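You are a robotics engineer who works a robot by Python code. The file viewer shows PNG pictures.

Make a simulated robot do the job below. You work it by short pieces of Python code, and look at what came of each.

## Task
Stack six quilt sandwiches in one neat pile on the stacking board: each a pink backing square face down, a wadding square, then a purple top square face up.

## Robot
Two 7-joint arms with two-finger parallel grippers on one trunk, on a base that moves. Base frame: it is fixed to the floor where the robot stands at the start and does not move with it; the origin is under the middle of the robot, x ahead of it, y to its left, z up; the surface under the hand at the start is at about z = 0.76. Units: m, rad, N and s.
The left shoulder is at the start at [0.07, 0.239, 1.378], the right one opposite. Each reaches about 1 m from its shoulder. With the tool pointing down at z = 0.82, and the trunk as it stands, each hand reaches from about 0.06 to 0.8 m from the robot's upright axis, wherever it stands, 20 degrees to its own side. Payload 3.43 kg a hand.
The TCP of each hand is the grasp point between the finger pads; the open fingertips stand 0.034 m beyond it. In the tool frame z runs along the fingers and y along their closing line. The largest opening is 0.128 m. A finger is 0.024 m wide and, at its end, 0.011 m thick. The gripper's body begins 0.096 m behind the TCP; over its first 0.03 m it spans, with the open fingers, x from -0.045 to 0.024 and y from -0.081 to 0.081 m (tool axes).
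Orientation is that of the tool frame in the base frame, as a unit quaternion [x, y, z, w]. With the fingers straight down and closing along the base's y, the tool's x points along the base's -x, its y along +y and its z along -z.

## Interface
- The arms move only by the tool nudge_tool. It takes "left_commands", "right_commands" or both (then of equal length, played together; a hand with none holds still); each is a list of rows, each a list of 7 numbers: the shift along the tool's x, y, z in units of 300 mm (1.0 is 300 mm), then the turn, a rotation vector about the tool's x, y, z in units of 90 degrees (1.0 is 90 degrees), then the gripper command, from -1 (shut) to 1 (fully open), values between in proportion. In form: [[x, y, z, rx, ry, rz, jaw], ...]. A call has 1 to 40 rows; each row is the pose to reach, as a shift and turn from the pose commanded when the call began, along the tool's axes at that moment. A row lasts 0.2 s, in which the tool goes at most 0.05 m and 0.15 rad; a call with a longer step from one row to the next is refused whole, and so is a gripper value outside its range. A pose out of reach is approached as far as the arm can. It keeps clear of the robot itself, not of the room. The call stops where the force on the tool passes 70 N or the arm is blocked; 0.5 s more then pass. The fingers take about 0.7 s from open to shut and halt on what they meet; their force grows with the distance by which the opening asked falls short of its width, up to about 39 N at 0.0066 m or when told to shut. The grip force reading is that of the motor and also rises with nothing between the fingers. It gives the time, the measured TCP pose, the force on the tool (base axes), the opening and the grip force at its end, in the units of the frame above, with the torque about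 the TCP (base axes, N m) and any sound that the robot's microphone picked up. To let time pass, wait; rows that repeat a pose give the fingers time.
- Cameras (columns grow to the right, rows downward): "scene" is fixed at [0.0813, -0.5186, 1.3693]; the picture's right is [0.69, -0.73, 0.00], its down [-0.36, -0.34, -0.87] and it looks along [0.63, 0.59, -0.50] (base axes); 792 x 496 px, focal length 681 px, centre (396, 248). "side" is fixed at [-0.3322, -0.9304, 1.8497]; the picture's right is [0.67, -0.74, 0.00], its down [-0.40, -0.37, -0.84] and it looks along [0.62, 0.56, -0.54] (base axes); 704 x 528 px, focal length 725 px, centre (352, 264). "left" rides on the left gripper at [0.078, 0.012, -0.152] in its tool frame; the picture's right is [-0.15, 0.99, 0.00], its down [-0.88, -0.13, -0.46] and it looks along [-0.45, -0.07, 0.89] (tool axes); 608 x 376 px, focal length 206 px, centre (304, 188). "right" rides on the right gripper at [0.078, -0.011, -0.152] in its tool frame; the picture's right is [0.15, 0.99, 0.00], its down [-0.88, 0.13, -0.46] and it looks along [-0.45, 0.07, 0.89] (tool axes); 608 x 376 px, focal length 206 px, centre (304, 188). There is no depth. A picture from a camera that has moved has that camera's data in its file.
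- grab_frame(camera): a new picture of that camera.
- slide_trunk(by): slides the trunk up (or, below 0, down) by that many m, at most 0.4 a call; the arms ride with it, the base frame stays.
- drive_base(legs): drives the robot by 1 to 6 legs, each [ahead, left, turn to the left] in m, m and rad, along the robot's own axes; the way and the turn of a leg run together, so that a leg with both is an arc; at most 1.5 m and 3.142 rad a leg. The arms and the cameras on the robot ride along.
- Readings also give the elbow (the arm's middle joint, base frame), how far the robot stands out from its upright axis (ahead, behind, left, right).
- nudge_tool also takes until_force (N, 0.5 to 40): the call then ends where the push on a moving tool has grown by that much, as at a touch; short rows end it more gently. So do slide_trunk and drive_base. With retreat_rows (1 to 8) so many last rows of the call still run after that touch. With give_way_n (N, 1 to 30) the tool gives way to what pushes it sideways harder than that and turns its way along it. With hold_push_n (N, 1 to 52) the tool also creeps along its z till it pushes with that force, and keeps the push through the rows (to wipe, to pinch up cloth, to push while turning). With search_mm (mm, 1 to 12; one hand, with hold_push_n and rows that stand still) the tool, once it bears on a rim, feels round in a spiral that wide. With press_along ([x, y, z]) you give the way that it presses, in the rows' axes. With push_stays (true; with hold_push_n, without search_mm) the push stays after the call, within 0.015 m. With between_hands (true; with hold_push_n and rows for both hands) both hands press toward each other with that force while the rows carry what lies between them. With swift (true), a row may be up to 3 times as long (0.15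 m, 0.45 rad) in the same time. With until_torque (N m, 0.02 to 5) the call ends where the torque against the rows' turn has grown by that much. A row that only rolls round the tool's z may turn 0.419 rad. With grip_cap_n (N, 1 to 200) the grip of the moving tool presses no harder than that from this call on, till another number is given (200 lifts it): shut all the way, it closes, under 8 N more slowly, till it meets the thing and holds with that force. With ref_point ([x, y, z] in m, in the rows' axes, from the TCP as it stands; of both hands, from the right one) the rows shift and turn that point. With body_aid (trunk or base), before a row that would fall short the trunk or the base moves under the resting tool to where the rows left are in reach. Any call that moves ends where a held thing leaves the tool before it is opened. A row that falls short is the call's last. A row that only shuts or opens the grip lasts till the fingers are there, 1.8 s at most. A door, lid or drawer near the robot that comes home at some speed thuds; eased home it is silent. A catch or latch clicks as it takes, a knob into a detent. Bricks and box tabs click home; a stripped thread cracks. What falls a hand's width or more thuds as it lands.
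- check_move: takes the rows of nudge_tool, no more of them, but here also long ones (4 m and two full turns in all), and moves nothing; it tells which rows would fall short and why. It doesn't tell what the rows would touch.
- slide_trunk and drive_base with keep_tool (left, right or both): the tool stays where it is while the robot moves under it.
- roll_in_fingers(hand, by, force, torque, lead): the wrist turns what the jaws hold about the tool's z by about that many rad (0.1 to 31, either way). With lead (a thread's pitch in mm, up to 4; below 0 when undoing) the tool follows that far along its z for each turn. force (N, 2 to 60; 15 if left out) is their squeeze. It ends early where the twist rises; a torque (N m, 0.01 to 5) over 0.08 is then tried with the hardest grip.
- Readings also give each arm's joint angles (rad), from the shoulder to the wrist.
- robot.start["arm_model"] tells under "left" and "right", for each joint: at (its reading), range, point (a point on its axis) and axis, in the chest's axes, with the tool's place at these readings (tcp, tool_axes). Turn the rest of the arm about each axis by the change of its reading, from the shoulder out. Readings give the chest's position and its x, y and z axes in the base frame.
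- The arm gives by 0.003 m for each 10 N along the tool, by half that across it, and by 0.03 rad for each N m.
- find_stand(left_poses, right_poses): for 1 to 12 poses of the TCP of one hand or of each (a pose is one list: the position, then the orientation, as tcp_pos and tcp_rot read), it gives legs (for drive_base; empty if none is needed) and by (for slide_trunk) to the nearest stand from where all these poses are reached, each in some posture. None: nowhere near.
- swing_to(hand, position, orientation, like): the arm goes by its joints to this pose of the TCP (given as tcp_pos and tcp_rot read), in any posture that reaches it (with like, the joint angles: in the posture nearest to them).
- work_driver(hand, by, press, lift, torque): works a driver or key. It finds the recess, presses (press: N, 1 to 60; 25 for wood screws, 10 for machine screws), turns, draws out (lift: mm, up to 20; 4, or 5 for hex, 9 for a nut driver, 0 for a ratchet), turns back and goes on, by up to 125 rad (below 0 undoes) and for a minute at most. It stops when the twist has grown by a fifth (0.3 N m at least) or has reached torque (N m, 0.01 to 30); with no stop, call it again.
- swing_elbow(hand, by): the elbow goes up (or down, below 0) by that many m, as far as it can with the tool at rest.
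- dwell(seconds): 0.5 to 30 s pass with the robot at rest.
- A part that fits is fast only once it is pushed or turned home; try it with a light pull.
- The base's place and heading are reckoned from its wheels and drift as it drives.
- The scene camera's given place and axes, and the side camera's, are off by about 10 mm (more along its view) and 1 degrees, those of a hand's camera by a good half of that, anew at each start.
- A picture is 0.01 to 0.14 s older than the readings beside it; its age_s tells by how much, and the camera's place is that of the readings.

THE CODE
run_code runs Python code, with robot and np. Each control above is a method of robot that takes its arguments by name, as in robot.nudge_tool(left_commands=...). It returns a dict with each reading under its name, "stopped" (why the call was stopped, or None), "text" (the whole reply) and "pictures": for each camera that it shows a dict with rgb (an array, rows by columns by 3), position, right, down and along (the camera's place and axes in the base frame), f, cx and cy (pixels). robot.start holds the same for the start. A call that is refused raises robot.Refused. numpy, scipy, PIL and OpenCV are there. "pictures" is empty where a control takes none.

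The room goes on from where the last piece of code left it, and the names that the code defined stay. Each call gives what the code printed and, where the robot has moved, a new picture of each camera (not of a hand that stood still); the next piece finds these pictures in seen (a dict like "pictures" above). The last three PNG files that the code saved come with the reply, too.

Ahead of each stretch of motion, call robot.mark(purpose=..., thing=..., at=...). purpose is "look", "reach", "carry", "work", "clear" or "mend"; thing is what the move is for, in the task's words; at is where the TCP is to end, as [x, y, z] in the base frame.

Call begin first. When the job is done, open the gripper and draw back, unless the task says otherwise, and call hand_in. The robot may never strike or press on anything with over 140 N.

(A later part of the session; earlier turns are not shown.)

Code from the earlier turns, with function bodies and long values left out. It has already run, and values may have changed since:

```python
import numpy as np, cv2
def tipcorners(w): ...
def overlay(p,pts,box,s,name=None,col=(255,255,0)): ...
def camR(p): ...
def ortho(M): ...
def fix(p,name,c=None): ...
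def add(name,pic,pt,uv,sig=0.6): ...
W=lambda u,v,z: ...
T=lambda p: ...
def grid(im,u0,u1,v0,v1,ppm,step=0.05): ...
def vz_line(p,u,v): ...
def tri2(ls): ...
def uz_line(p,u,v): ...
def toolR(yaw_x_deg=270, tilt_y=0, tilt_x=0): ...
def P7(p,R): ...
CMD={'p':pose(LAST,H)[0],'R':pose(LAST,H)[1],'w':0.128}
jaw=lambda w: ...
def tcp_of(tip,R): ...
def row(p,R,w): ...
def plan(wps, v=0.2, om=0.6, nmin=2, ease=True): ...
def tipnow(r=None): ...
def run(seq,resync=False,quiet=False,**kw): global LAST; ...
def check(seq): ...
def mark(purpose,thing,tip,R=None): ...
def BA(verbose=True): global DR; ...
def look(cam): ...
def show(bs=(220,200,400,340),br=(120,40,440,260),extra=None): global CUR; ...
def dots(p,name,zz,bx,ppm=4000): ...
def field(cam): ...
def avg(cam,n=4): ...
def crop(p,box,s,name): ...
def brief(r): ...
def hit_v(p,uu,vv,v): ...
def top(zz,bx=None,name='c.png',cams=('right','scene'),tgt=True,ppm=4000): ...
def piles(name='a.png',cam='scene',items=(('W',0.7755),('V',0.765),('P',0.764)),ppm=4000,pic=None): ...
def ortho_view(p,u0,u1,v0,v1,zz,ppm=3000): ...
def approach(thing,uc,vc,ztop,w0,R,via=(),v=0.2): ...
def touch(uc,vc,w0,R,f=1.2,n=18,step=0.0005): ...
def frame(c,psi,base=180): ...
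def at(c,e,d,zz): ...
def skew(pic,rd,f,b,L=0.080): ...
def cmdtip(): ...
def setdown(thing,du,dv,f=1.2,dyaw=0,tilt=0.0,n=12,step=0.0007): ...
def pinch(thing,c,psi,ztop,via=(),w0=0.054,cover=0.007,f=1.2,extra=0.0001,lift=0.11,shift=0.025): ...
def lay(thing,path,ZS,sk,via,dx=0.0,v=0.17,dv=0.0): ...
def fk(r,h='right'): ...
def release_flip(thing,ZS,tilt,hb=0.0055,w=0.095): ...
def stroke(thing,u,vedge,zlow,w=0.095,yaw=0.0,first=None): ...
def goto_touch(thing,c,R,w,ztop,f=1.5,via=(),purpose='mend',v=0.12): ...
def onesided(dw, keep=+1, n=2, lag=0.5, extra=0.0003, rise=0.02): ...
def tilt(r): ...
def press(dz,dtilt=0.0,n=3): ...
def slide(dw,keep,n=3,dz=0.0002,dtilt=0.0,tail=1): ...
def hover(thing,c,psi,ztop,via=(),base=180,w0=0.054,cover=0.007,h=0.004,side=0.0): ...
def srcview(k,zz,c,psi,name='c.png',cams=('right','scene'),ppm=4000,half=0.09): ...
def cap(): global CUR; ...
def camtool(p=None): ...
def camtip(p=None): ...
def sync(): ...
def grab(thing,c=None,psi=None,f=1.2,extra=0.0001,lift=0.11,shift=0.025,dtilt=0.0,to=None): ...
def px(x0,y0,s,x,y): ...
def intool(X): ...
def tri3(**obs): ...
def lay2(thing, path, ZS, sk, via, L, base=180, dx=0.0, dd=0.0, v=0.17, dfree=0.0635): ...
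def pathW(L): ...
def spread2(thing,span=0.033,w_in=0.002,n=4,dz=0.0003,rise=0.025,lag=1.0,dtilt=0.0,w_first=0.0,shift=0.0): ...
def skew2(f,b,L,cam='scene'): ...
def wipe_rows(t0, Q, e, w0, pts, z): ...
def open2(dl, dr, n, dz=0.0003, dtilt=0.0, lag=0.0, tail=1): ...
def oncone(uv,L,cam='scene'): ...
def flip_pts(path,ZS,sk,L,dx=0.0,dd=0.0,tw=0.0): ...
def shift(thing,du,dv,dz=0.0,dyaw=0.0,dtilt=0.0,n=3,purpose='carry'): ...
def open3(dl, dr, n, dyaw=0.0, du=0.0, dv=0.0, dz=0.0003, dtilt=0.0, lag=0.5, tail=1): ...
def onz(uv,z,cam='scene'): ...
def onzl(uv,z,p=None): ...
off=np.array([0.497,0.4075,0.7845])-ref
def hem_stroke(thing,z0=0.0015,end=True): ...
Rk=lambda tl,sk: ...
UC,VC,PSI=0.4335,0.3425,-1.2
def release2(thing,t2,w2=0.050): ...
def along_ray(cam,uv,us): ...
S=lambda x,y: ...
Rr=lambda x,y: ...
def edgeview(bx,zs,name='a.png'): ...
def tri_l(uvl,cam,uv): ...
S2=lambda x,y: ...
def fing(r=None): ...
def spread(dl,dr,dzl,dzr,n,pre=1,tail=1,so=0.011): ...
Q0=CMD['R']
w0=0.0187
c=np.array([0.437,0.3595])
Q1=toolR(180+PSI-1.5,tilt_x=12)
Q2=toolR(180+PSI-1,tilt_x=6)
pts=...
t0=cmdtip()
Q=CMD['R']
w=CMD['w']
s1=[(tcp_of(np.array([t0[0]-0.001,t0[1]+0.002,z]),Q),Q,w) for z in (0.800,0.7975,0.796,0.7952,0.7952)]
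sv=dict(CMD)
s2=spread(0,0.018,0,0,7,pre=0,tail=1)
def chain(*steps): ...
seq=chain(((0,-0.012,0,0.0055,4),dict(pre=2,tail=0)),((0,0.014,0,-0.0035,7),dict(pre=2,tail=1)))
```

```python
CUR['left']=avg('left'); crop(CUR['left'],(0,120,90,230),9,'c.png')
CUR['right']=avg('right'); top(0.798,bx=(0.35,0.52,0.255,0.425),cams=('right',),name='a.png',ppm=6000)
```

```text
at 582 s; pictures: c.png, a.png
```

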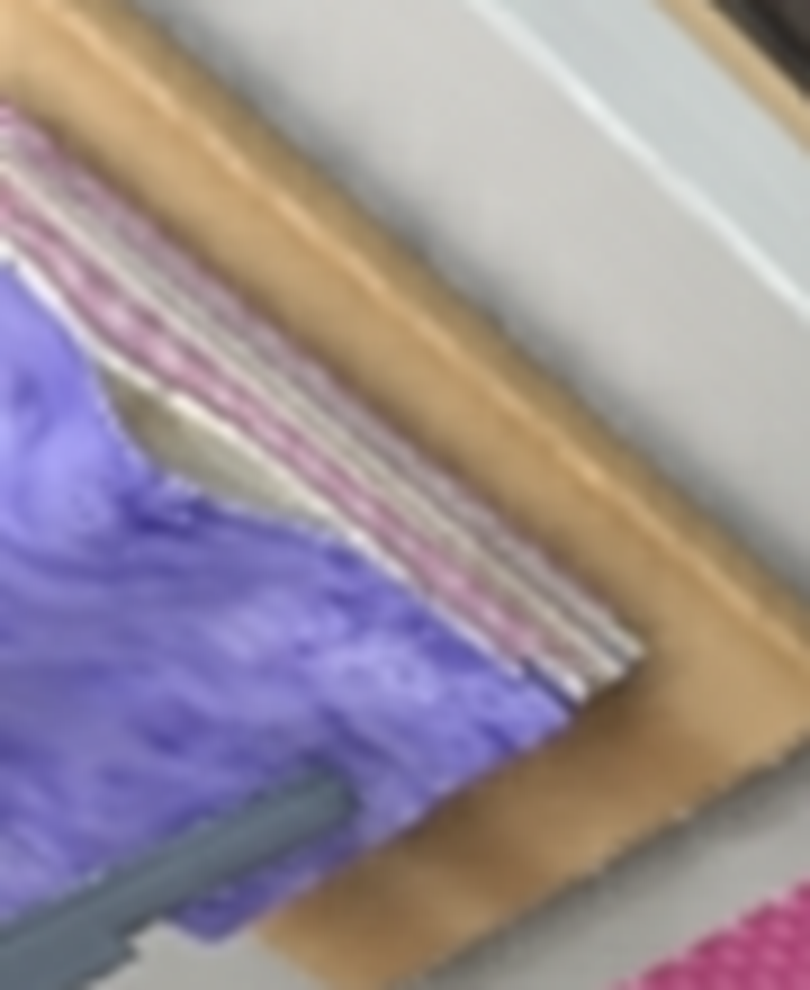

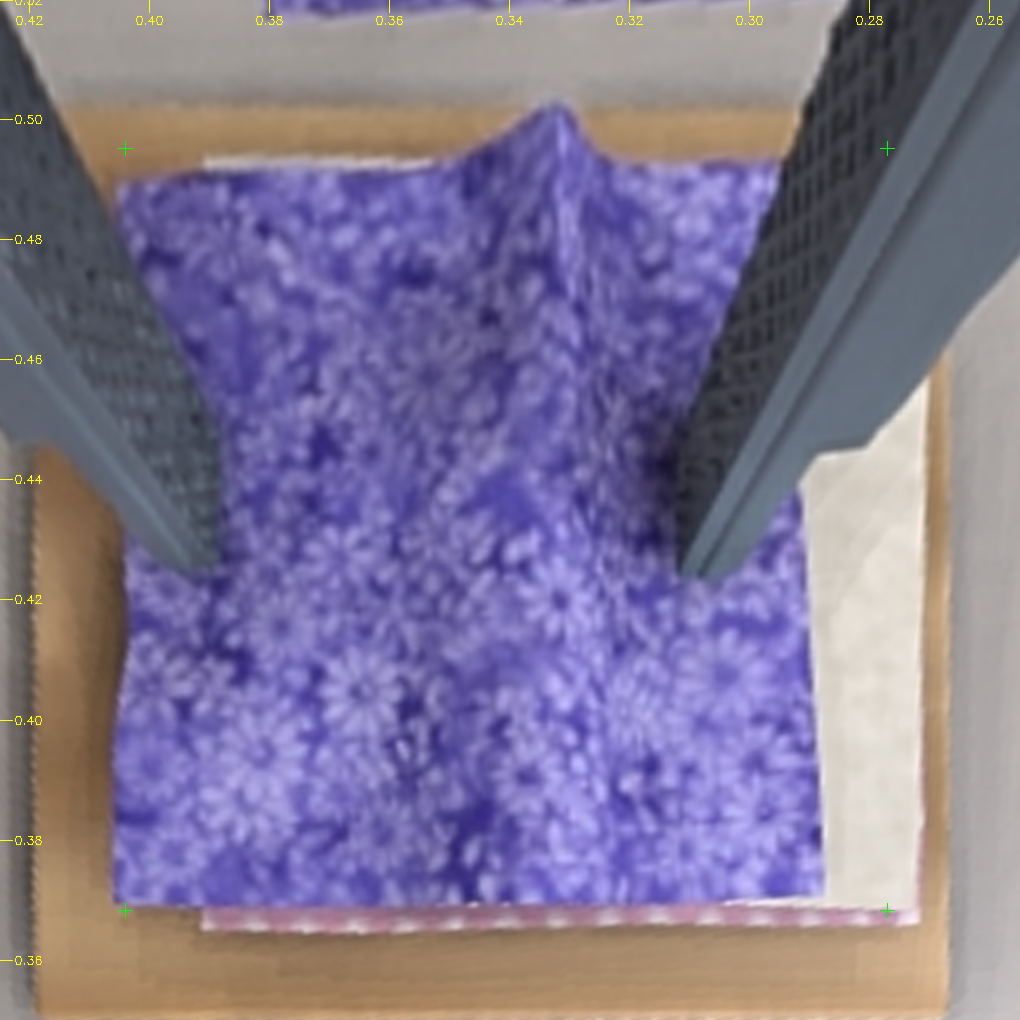

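```python
print(off)
for nm,(x,y),z in [('purple5',(570,718),0.7955),('wad5?',(520,672),0.7945),('wad4',(585,697),0.789),('wad3',(600,683),0.784),('wad2',(622,670),0.779),('wad1',(642,650),0.7735),('board FL',(0,0),0)]:
    if z: print(nm,(np.array(onzl(px(0,120,9,x,y),z))+off).round(4))
crop(CUR['left'],(45,180,85,215),24,'c.png')
```

```text
[-2.80464779e-02  3.45351789e-03  1.11022302e-16]
purple5 [0.3604 0.4067 0.7955]
wad5? [0.3607 0.3949 0.7945]
wad4 [0.3624 0.4042 0.789 ]
wad3 [0.3636 0.4029 0.784 ]
wad2 [0.3636 0.4024 0.779 ]
wad1 [0.3629 0.4006 0.7735]
at 582 s; pictures: c.png
```

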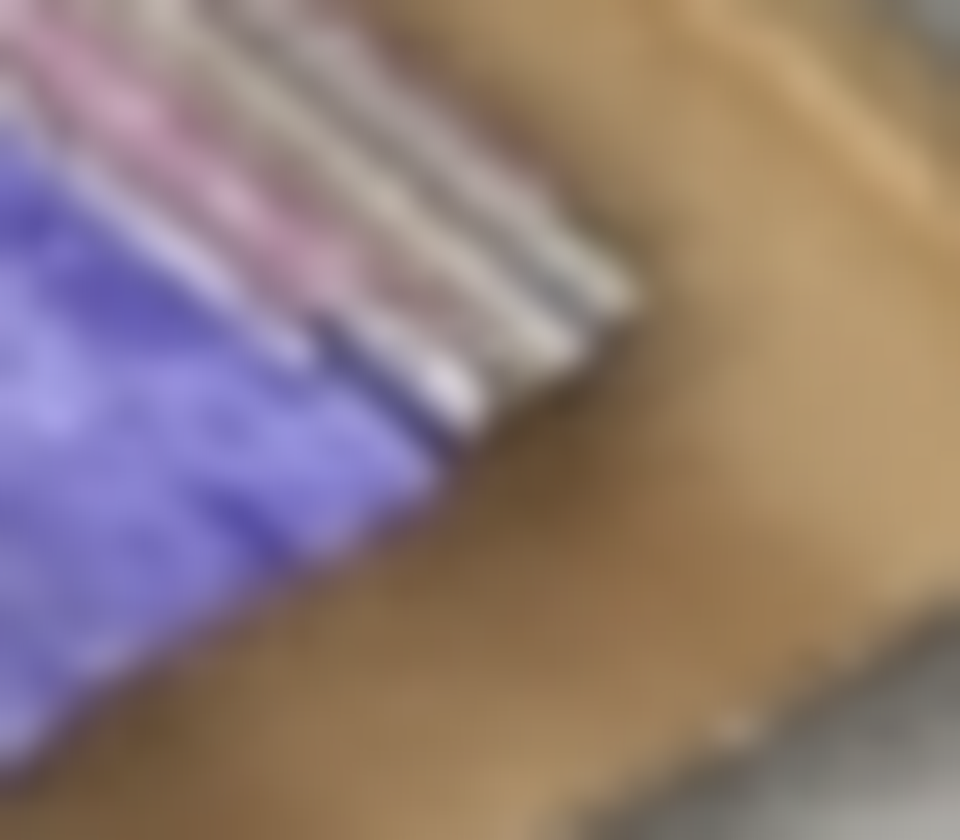

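```python
t0=cmdtip(); a0=np.arcsin(-CMD['R'][2,1]); s0=CMD['w']+0.011; zl=t0[2]-s0/2*np.sin(a0); zr=t0[2]+s0/2*np.sin(a0); print(zl,zr)
mark('mend','purple top square',[t0[0],t0[1]-0.02,0.7997],CMD['R'])
seq=chain(((-0.040,0,0.7997-zl,0.7995-zr,8),dict(pre=2,tail=1)))
r=run(seq); fing()
show((240,280,420,420),(170,70,450,270)); top(0.798,cams=('right',),name='c.png')
```

```text
0.7945978919779129 0.7978021080220854
t 585.0 tip [0.4374 0.331  0.7983] F [ 0.64 -0.02  0.4 ] w 0.0368 g 0.0 elb [0.67 0.13 1.22] chz 1.3718 stop  []
+y [0.4387 0.3551 0.7991] -y [0.4376 0.3073 0.7989] tilt (np.float64(-0.18), np.float64(0.18)) F [-0.64 -0.   -0.4 ] M [ 0.026  0.017 -0.01 ]
at 585 s; pictures: scene, right, side, a.png, b.png, c.png
```

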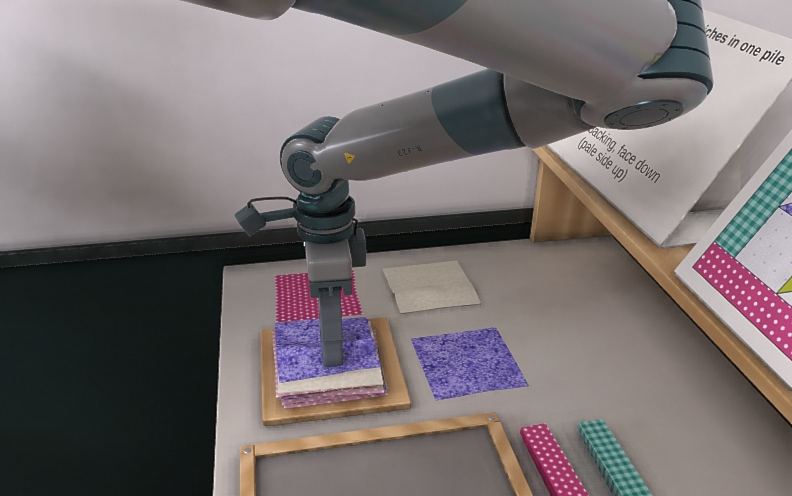

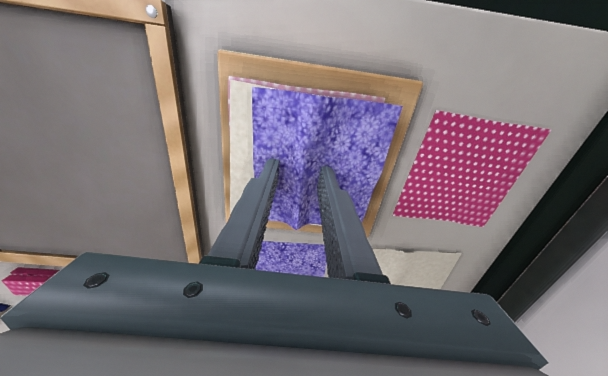

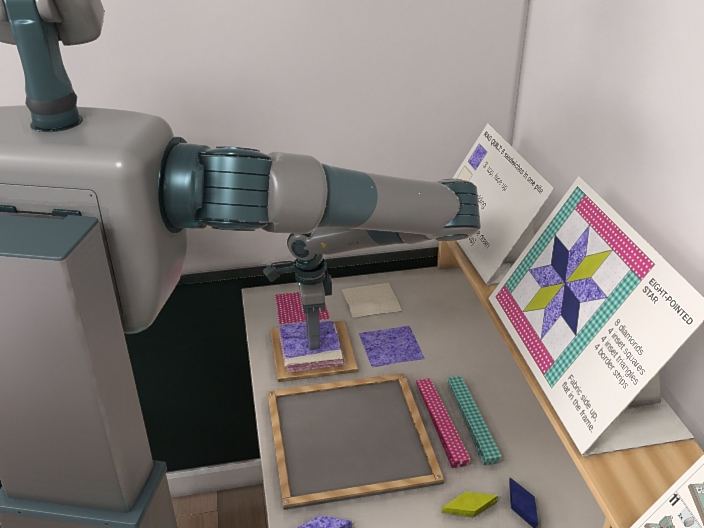

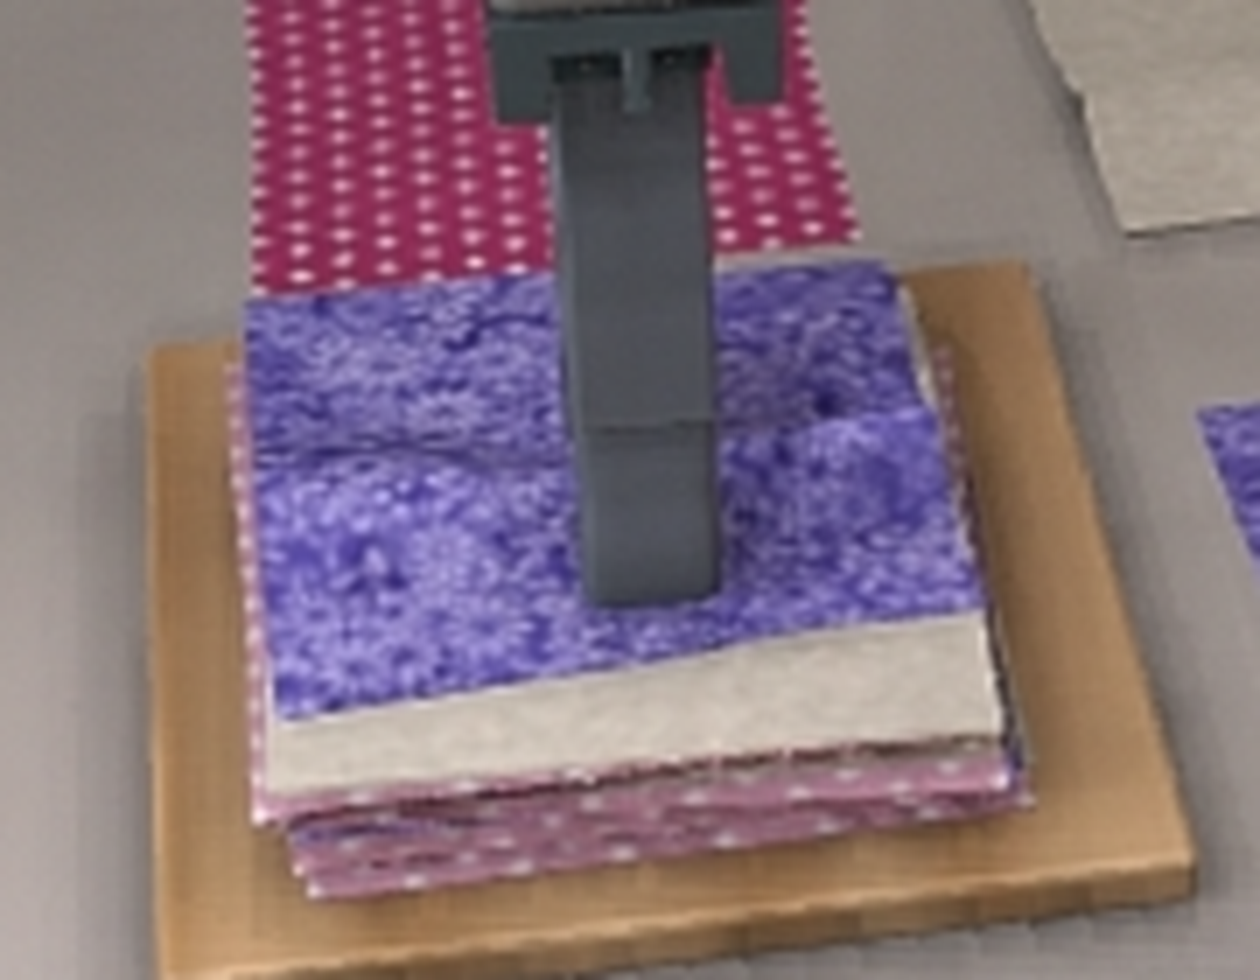

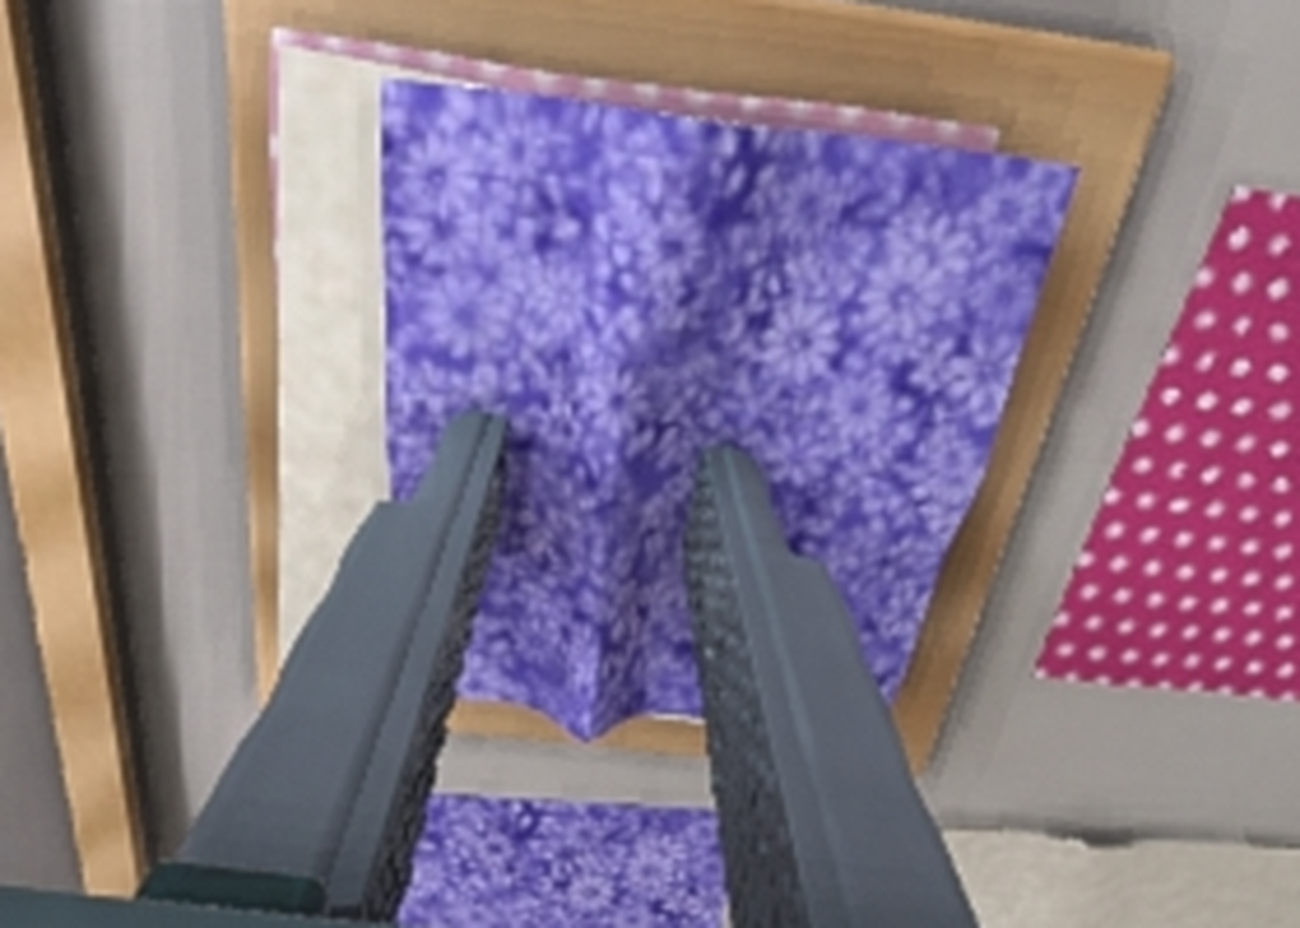

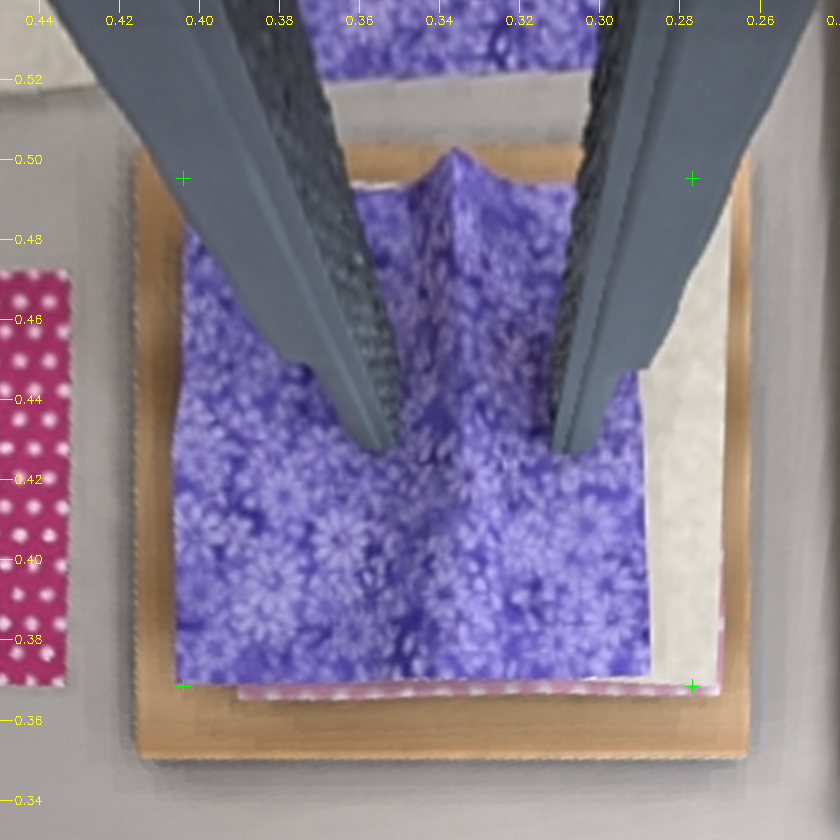

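```python
mark('mend','purple top square',cmdtip()+[0,-0.005,-0.002],CMD['R'])
seq=chain(((-0.010,0,-0.0020,-0.0016,5),dict(pre=2,tail=1)))
r=run(seq); fing()
show((240,280,420,420),(170,70,450,270)); top(0.798,cams=('right',),name='c.png')
```

```text
t 586.9 tip [0.4369 0.3271 0.7976] F [0.04 0.28 0.2 ] w 0.0279 g 0.2 elb [0.67 0.13 1.22] chz 1.3754 stop  []
+y [0.4366 0.3441 0.7973] -y [0.4357 0.3052 0.7973] tilt (np.float64(-0.04), np.float64(0.11)) F [-0.03  0.28 -0.2 ] M [-0.026 -0.017 -0.01 ]
at 587 s; pictures: scene, right, side, a.png, b.png, c.png
```

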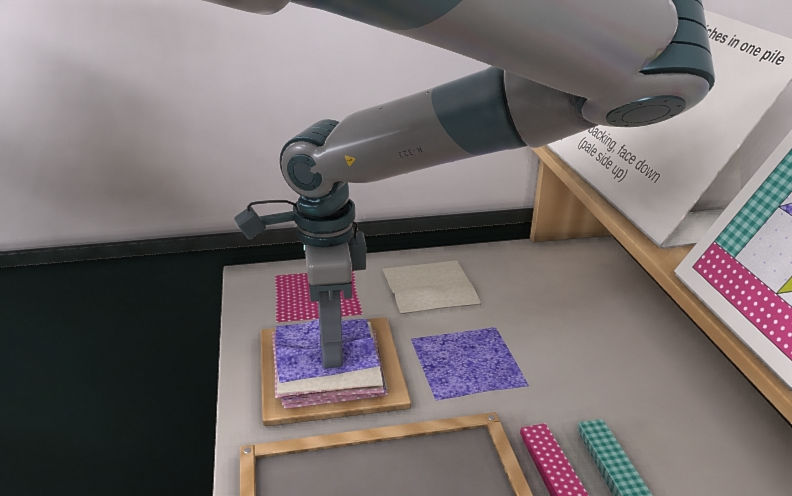

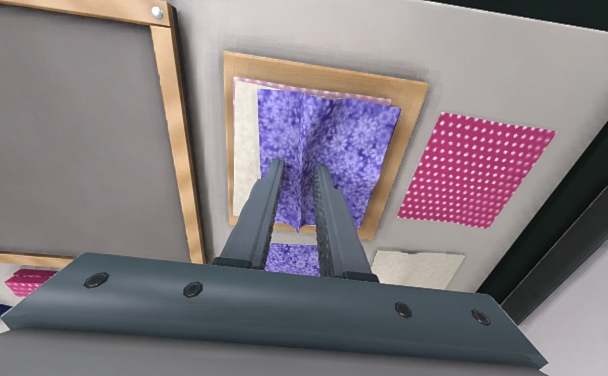

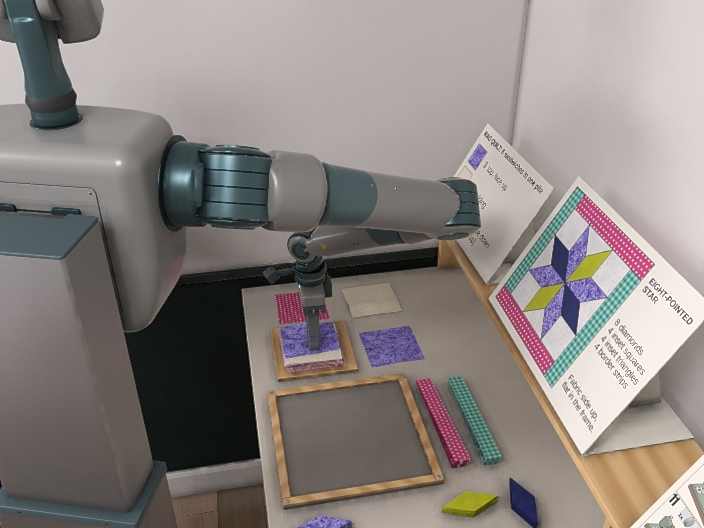

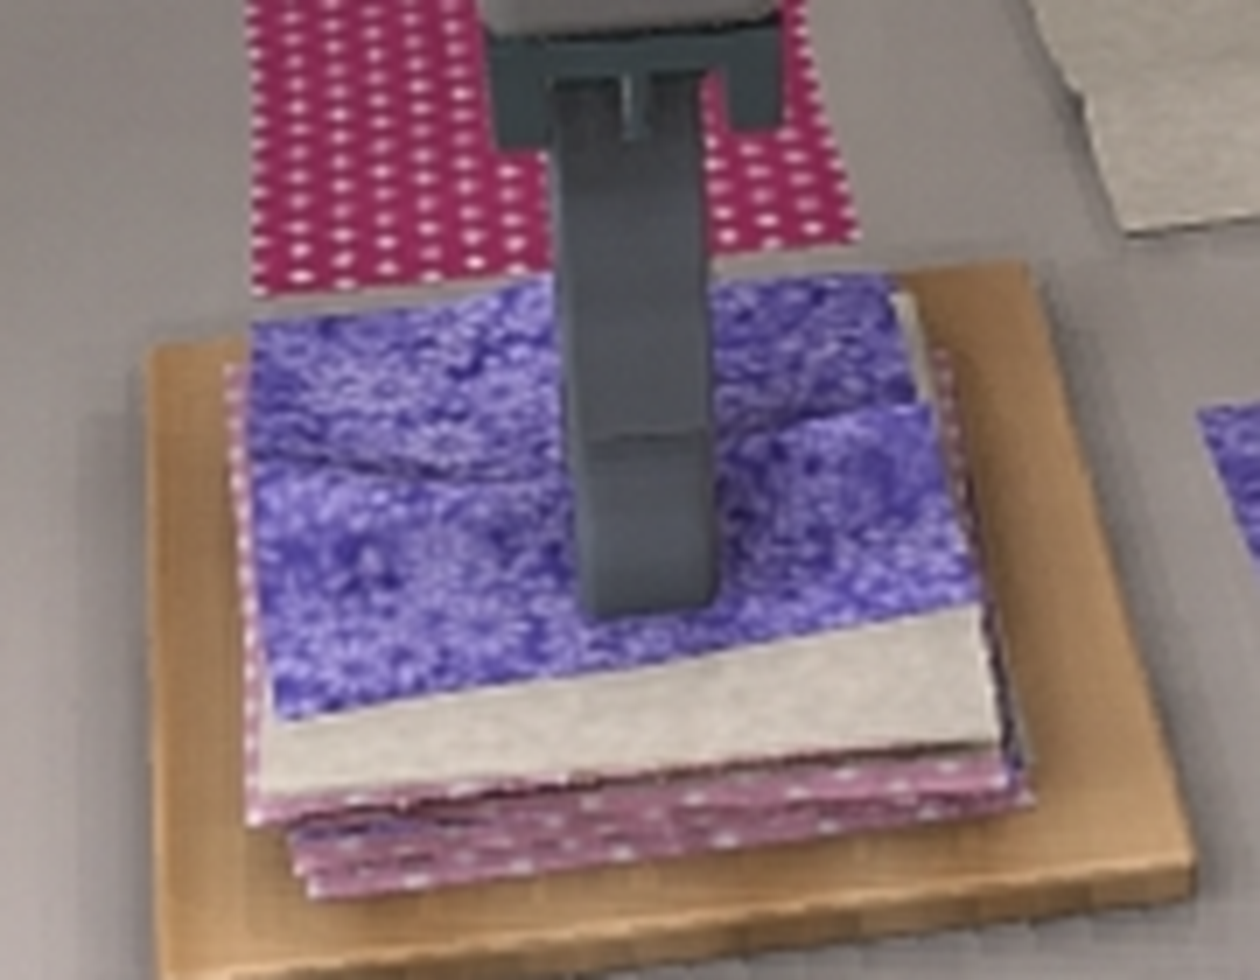

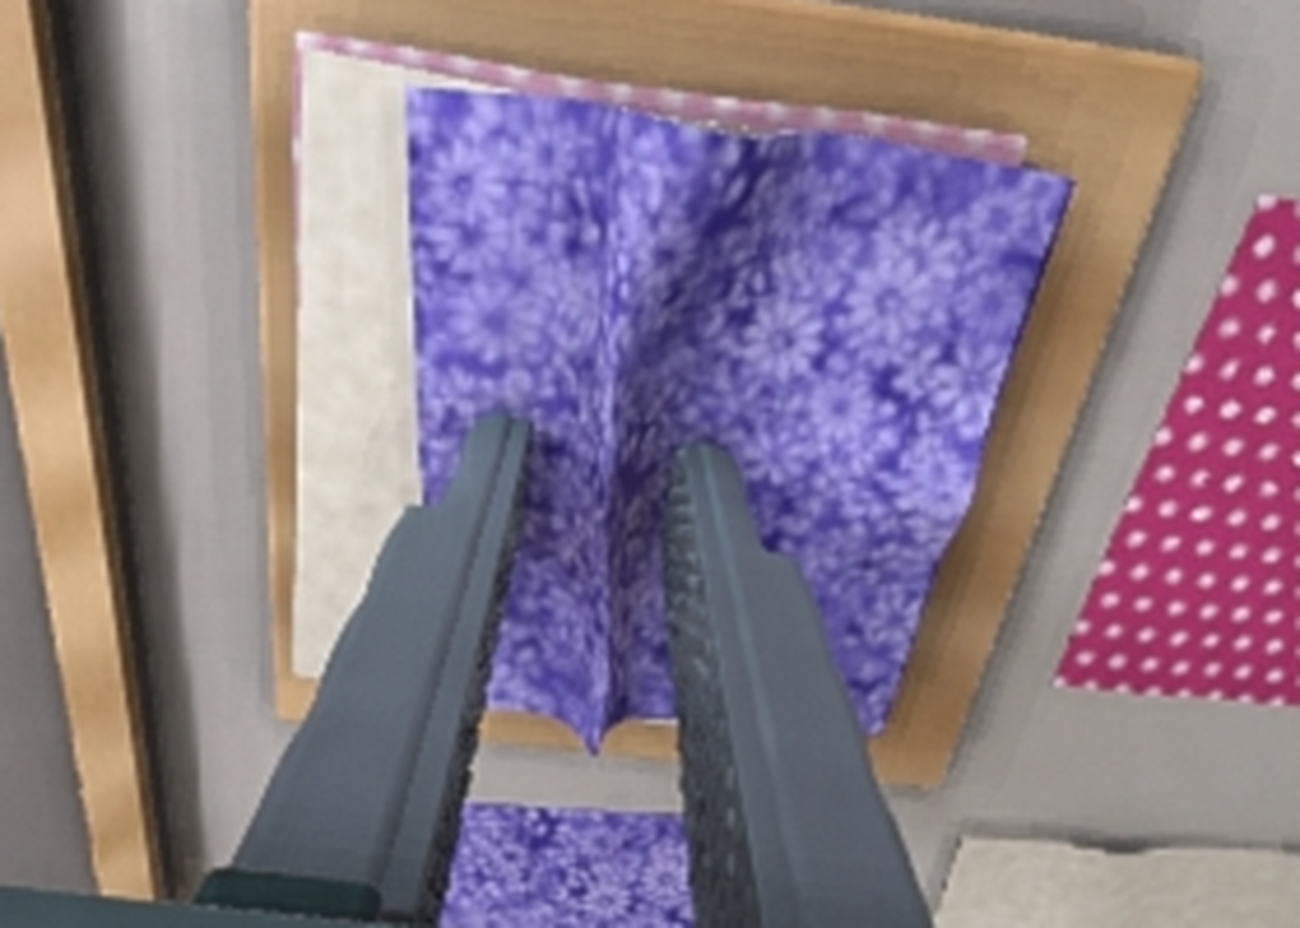

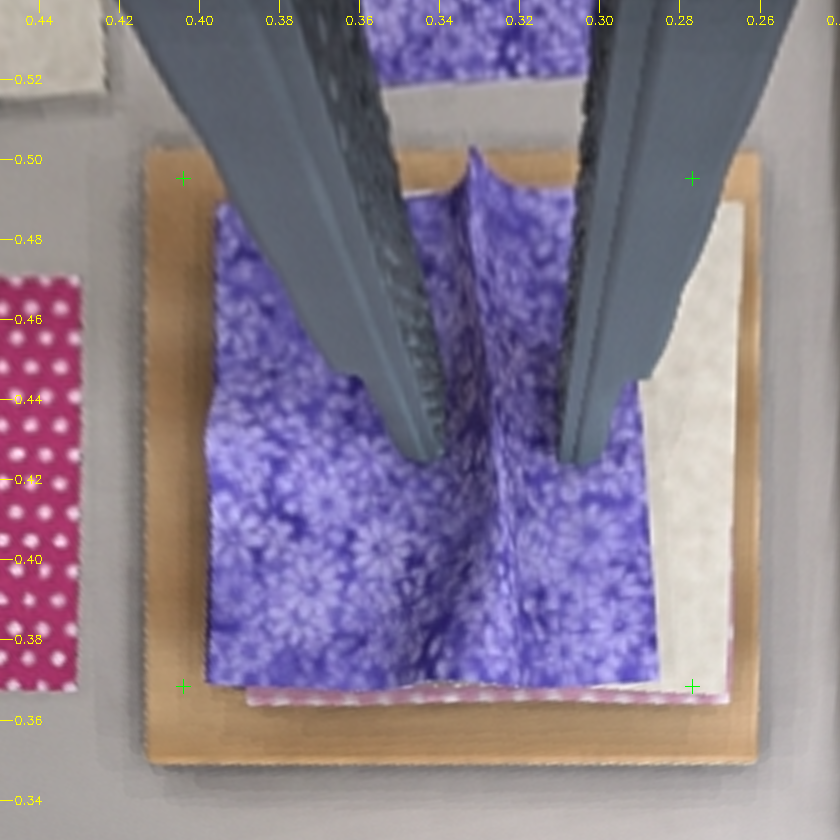

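```python
mark('work','purple top square',cmdtip()+[0,0,-0.002],CMD['R'])
seq=chain(((0.009,0.009,-0.0036,-0.0006,7),dict(pre=2,tail=1)))
r=run(seq); fing()
show((240,280,420,420),(170,70,450,270)); top(0.798,cams=('right',),name='c.png')
```

```text
t 589.5 tip [0.4371 0.3261 0.7946] F [-0.42  0.06  2.4 ] w 0.0456 g 0.1 elb [0.67 0.15 1.22] chz 1.3754 stop  []
+y [0.4383 0.3545 0.7951] -y [0.4369 0.298  0.798 ] tilt (np.float64(2.93), np.float64(0.29)) F [ 0.41 -0.07 -2.4 ] M [-0.095 -0.04   0.003]
at 590 s; pictures: scene, right, side, a.png, b.png, c.png
```

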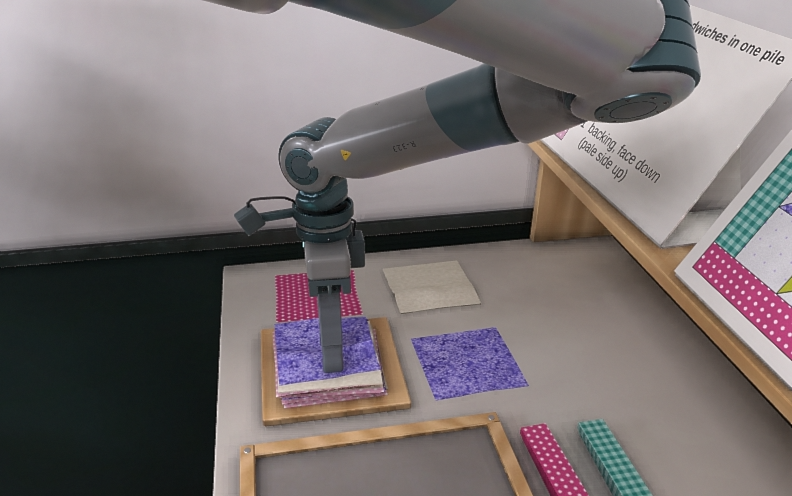

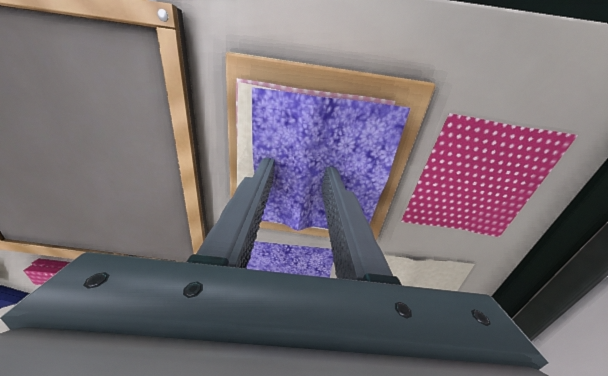

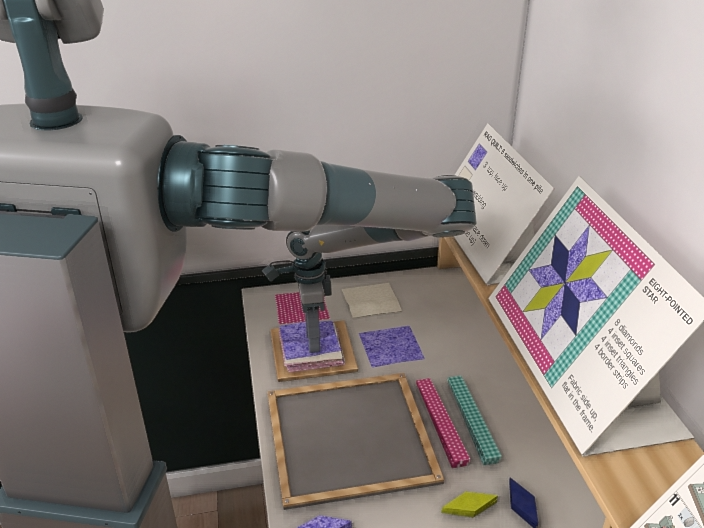

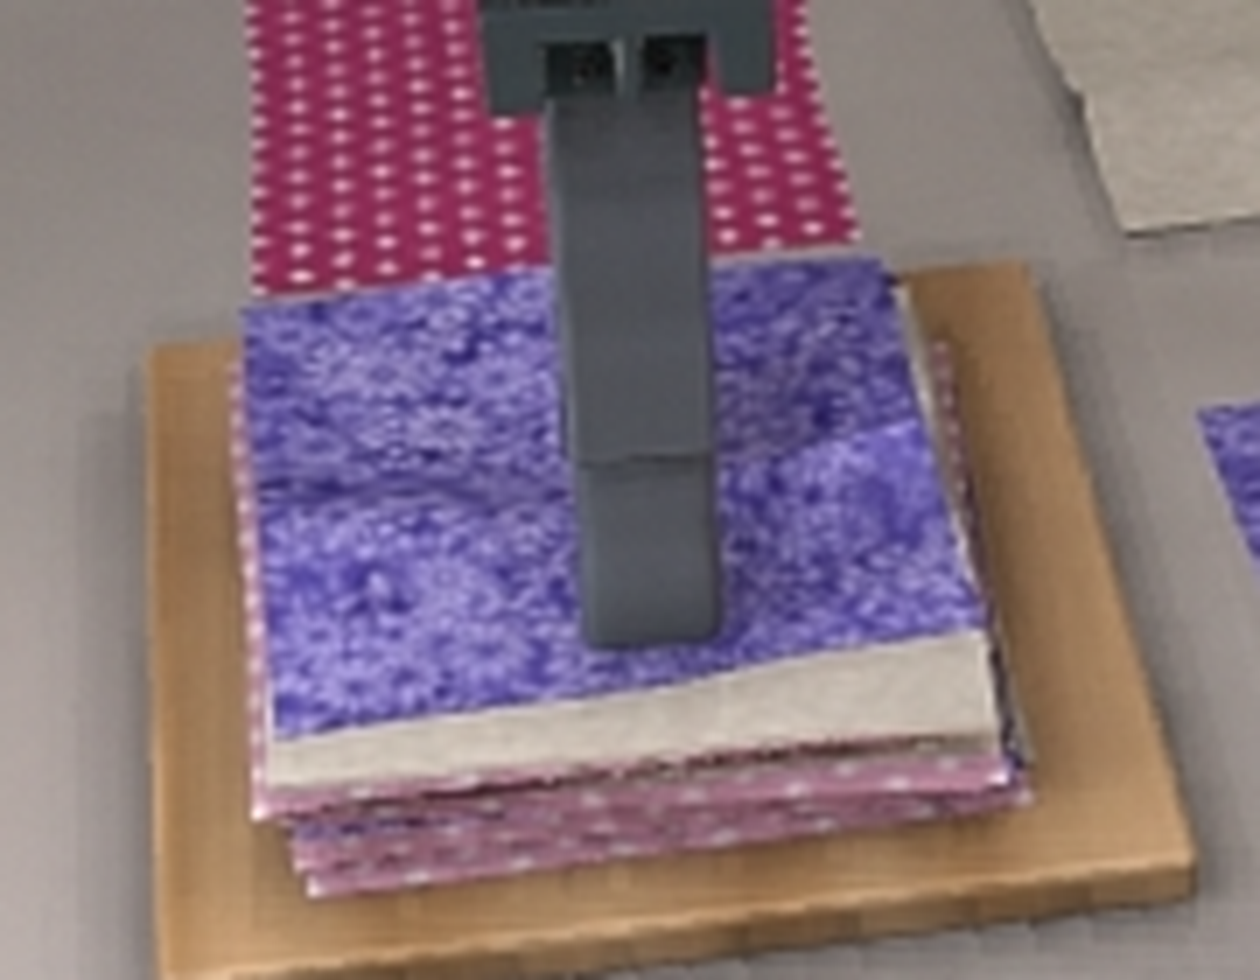

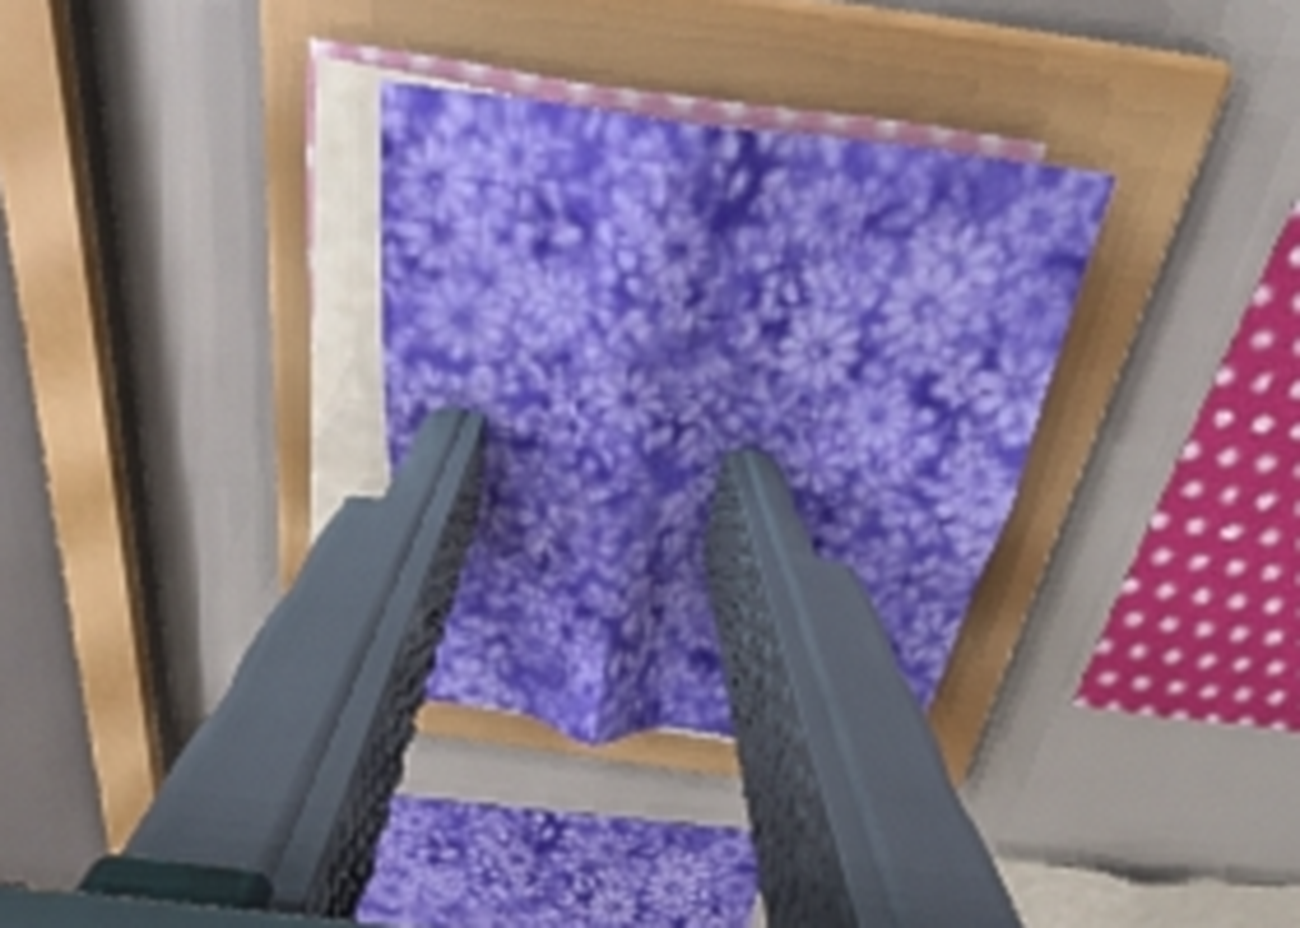

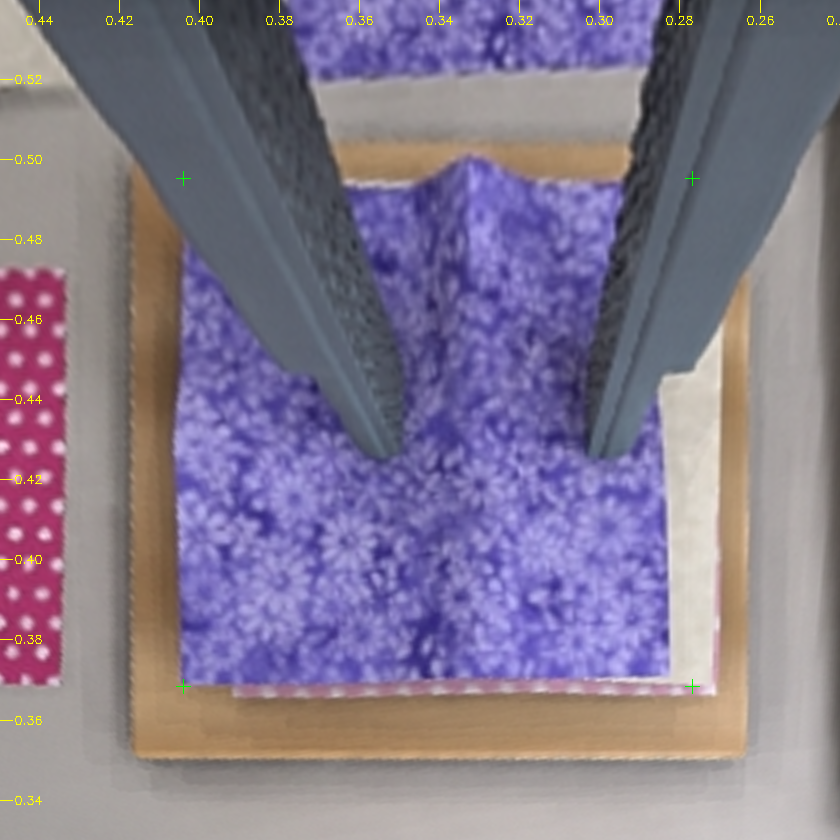

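```python
mark('work','purple top square',cmdtip()+[0,-0.004,0],CMD['R'])
seq=chain(((0.0,0.008,0.0004,-0.0005,5),dict(pre=0,tail=1)))
r=run(seq); fing()
show((240,280,420,420),(170,70,450,270)); top(0.798,cams=('right',),name='c.png')
```

```text
t 591.5 tip [0.4369 0.3229 0.7939] F [-0.12  1.16  3.1 ] w 0.0544 g 0.7 elb [0.67 0.14 1.22] chz 1.3754 stop  []
+y [0.438  0.3543 0.796 ] -y [0.4364 0.2889 0.7983] tilt (np.float64(1.96), np.float64(-0.05)) F [ 0.15  1.05 -3.14] M [-0.061  0.036  0.009]
at 592 s; pictures: scene, right, side, a.png, b.png, c.png
```

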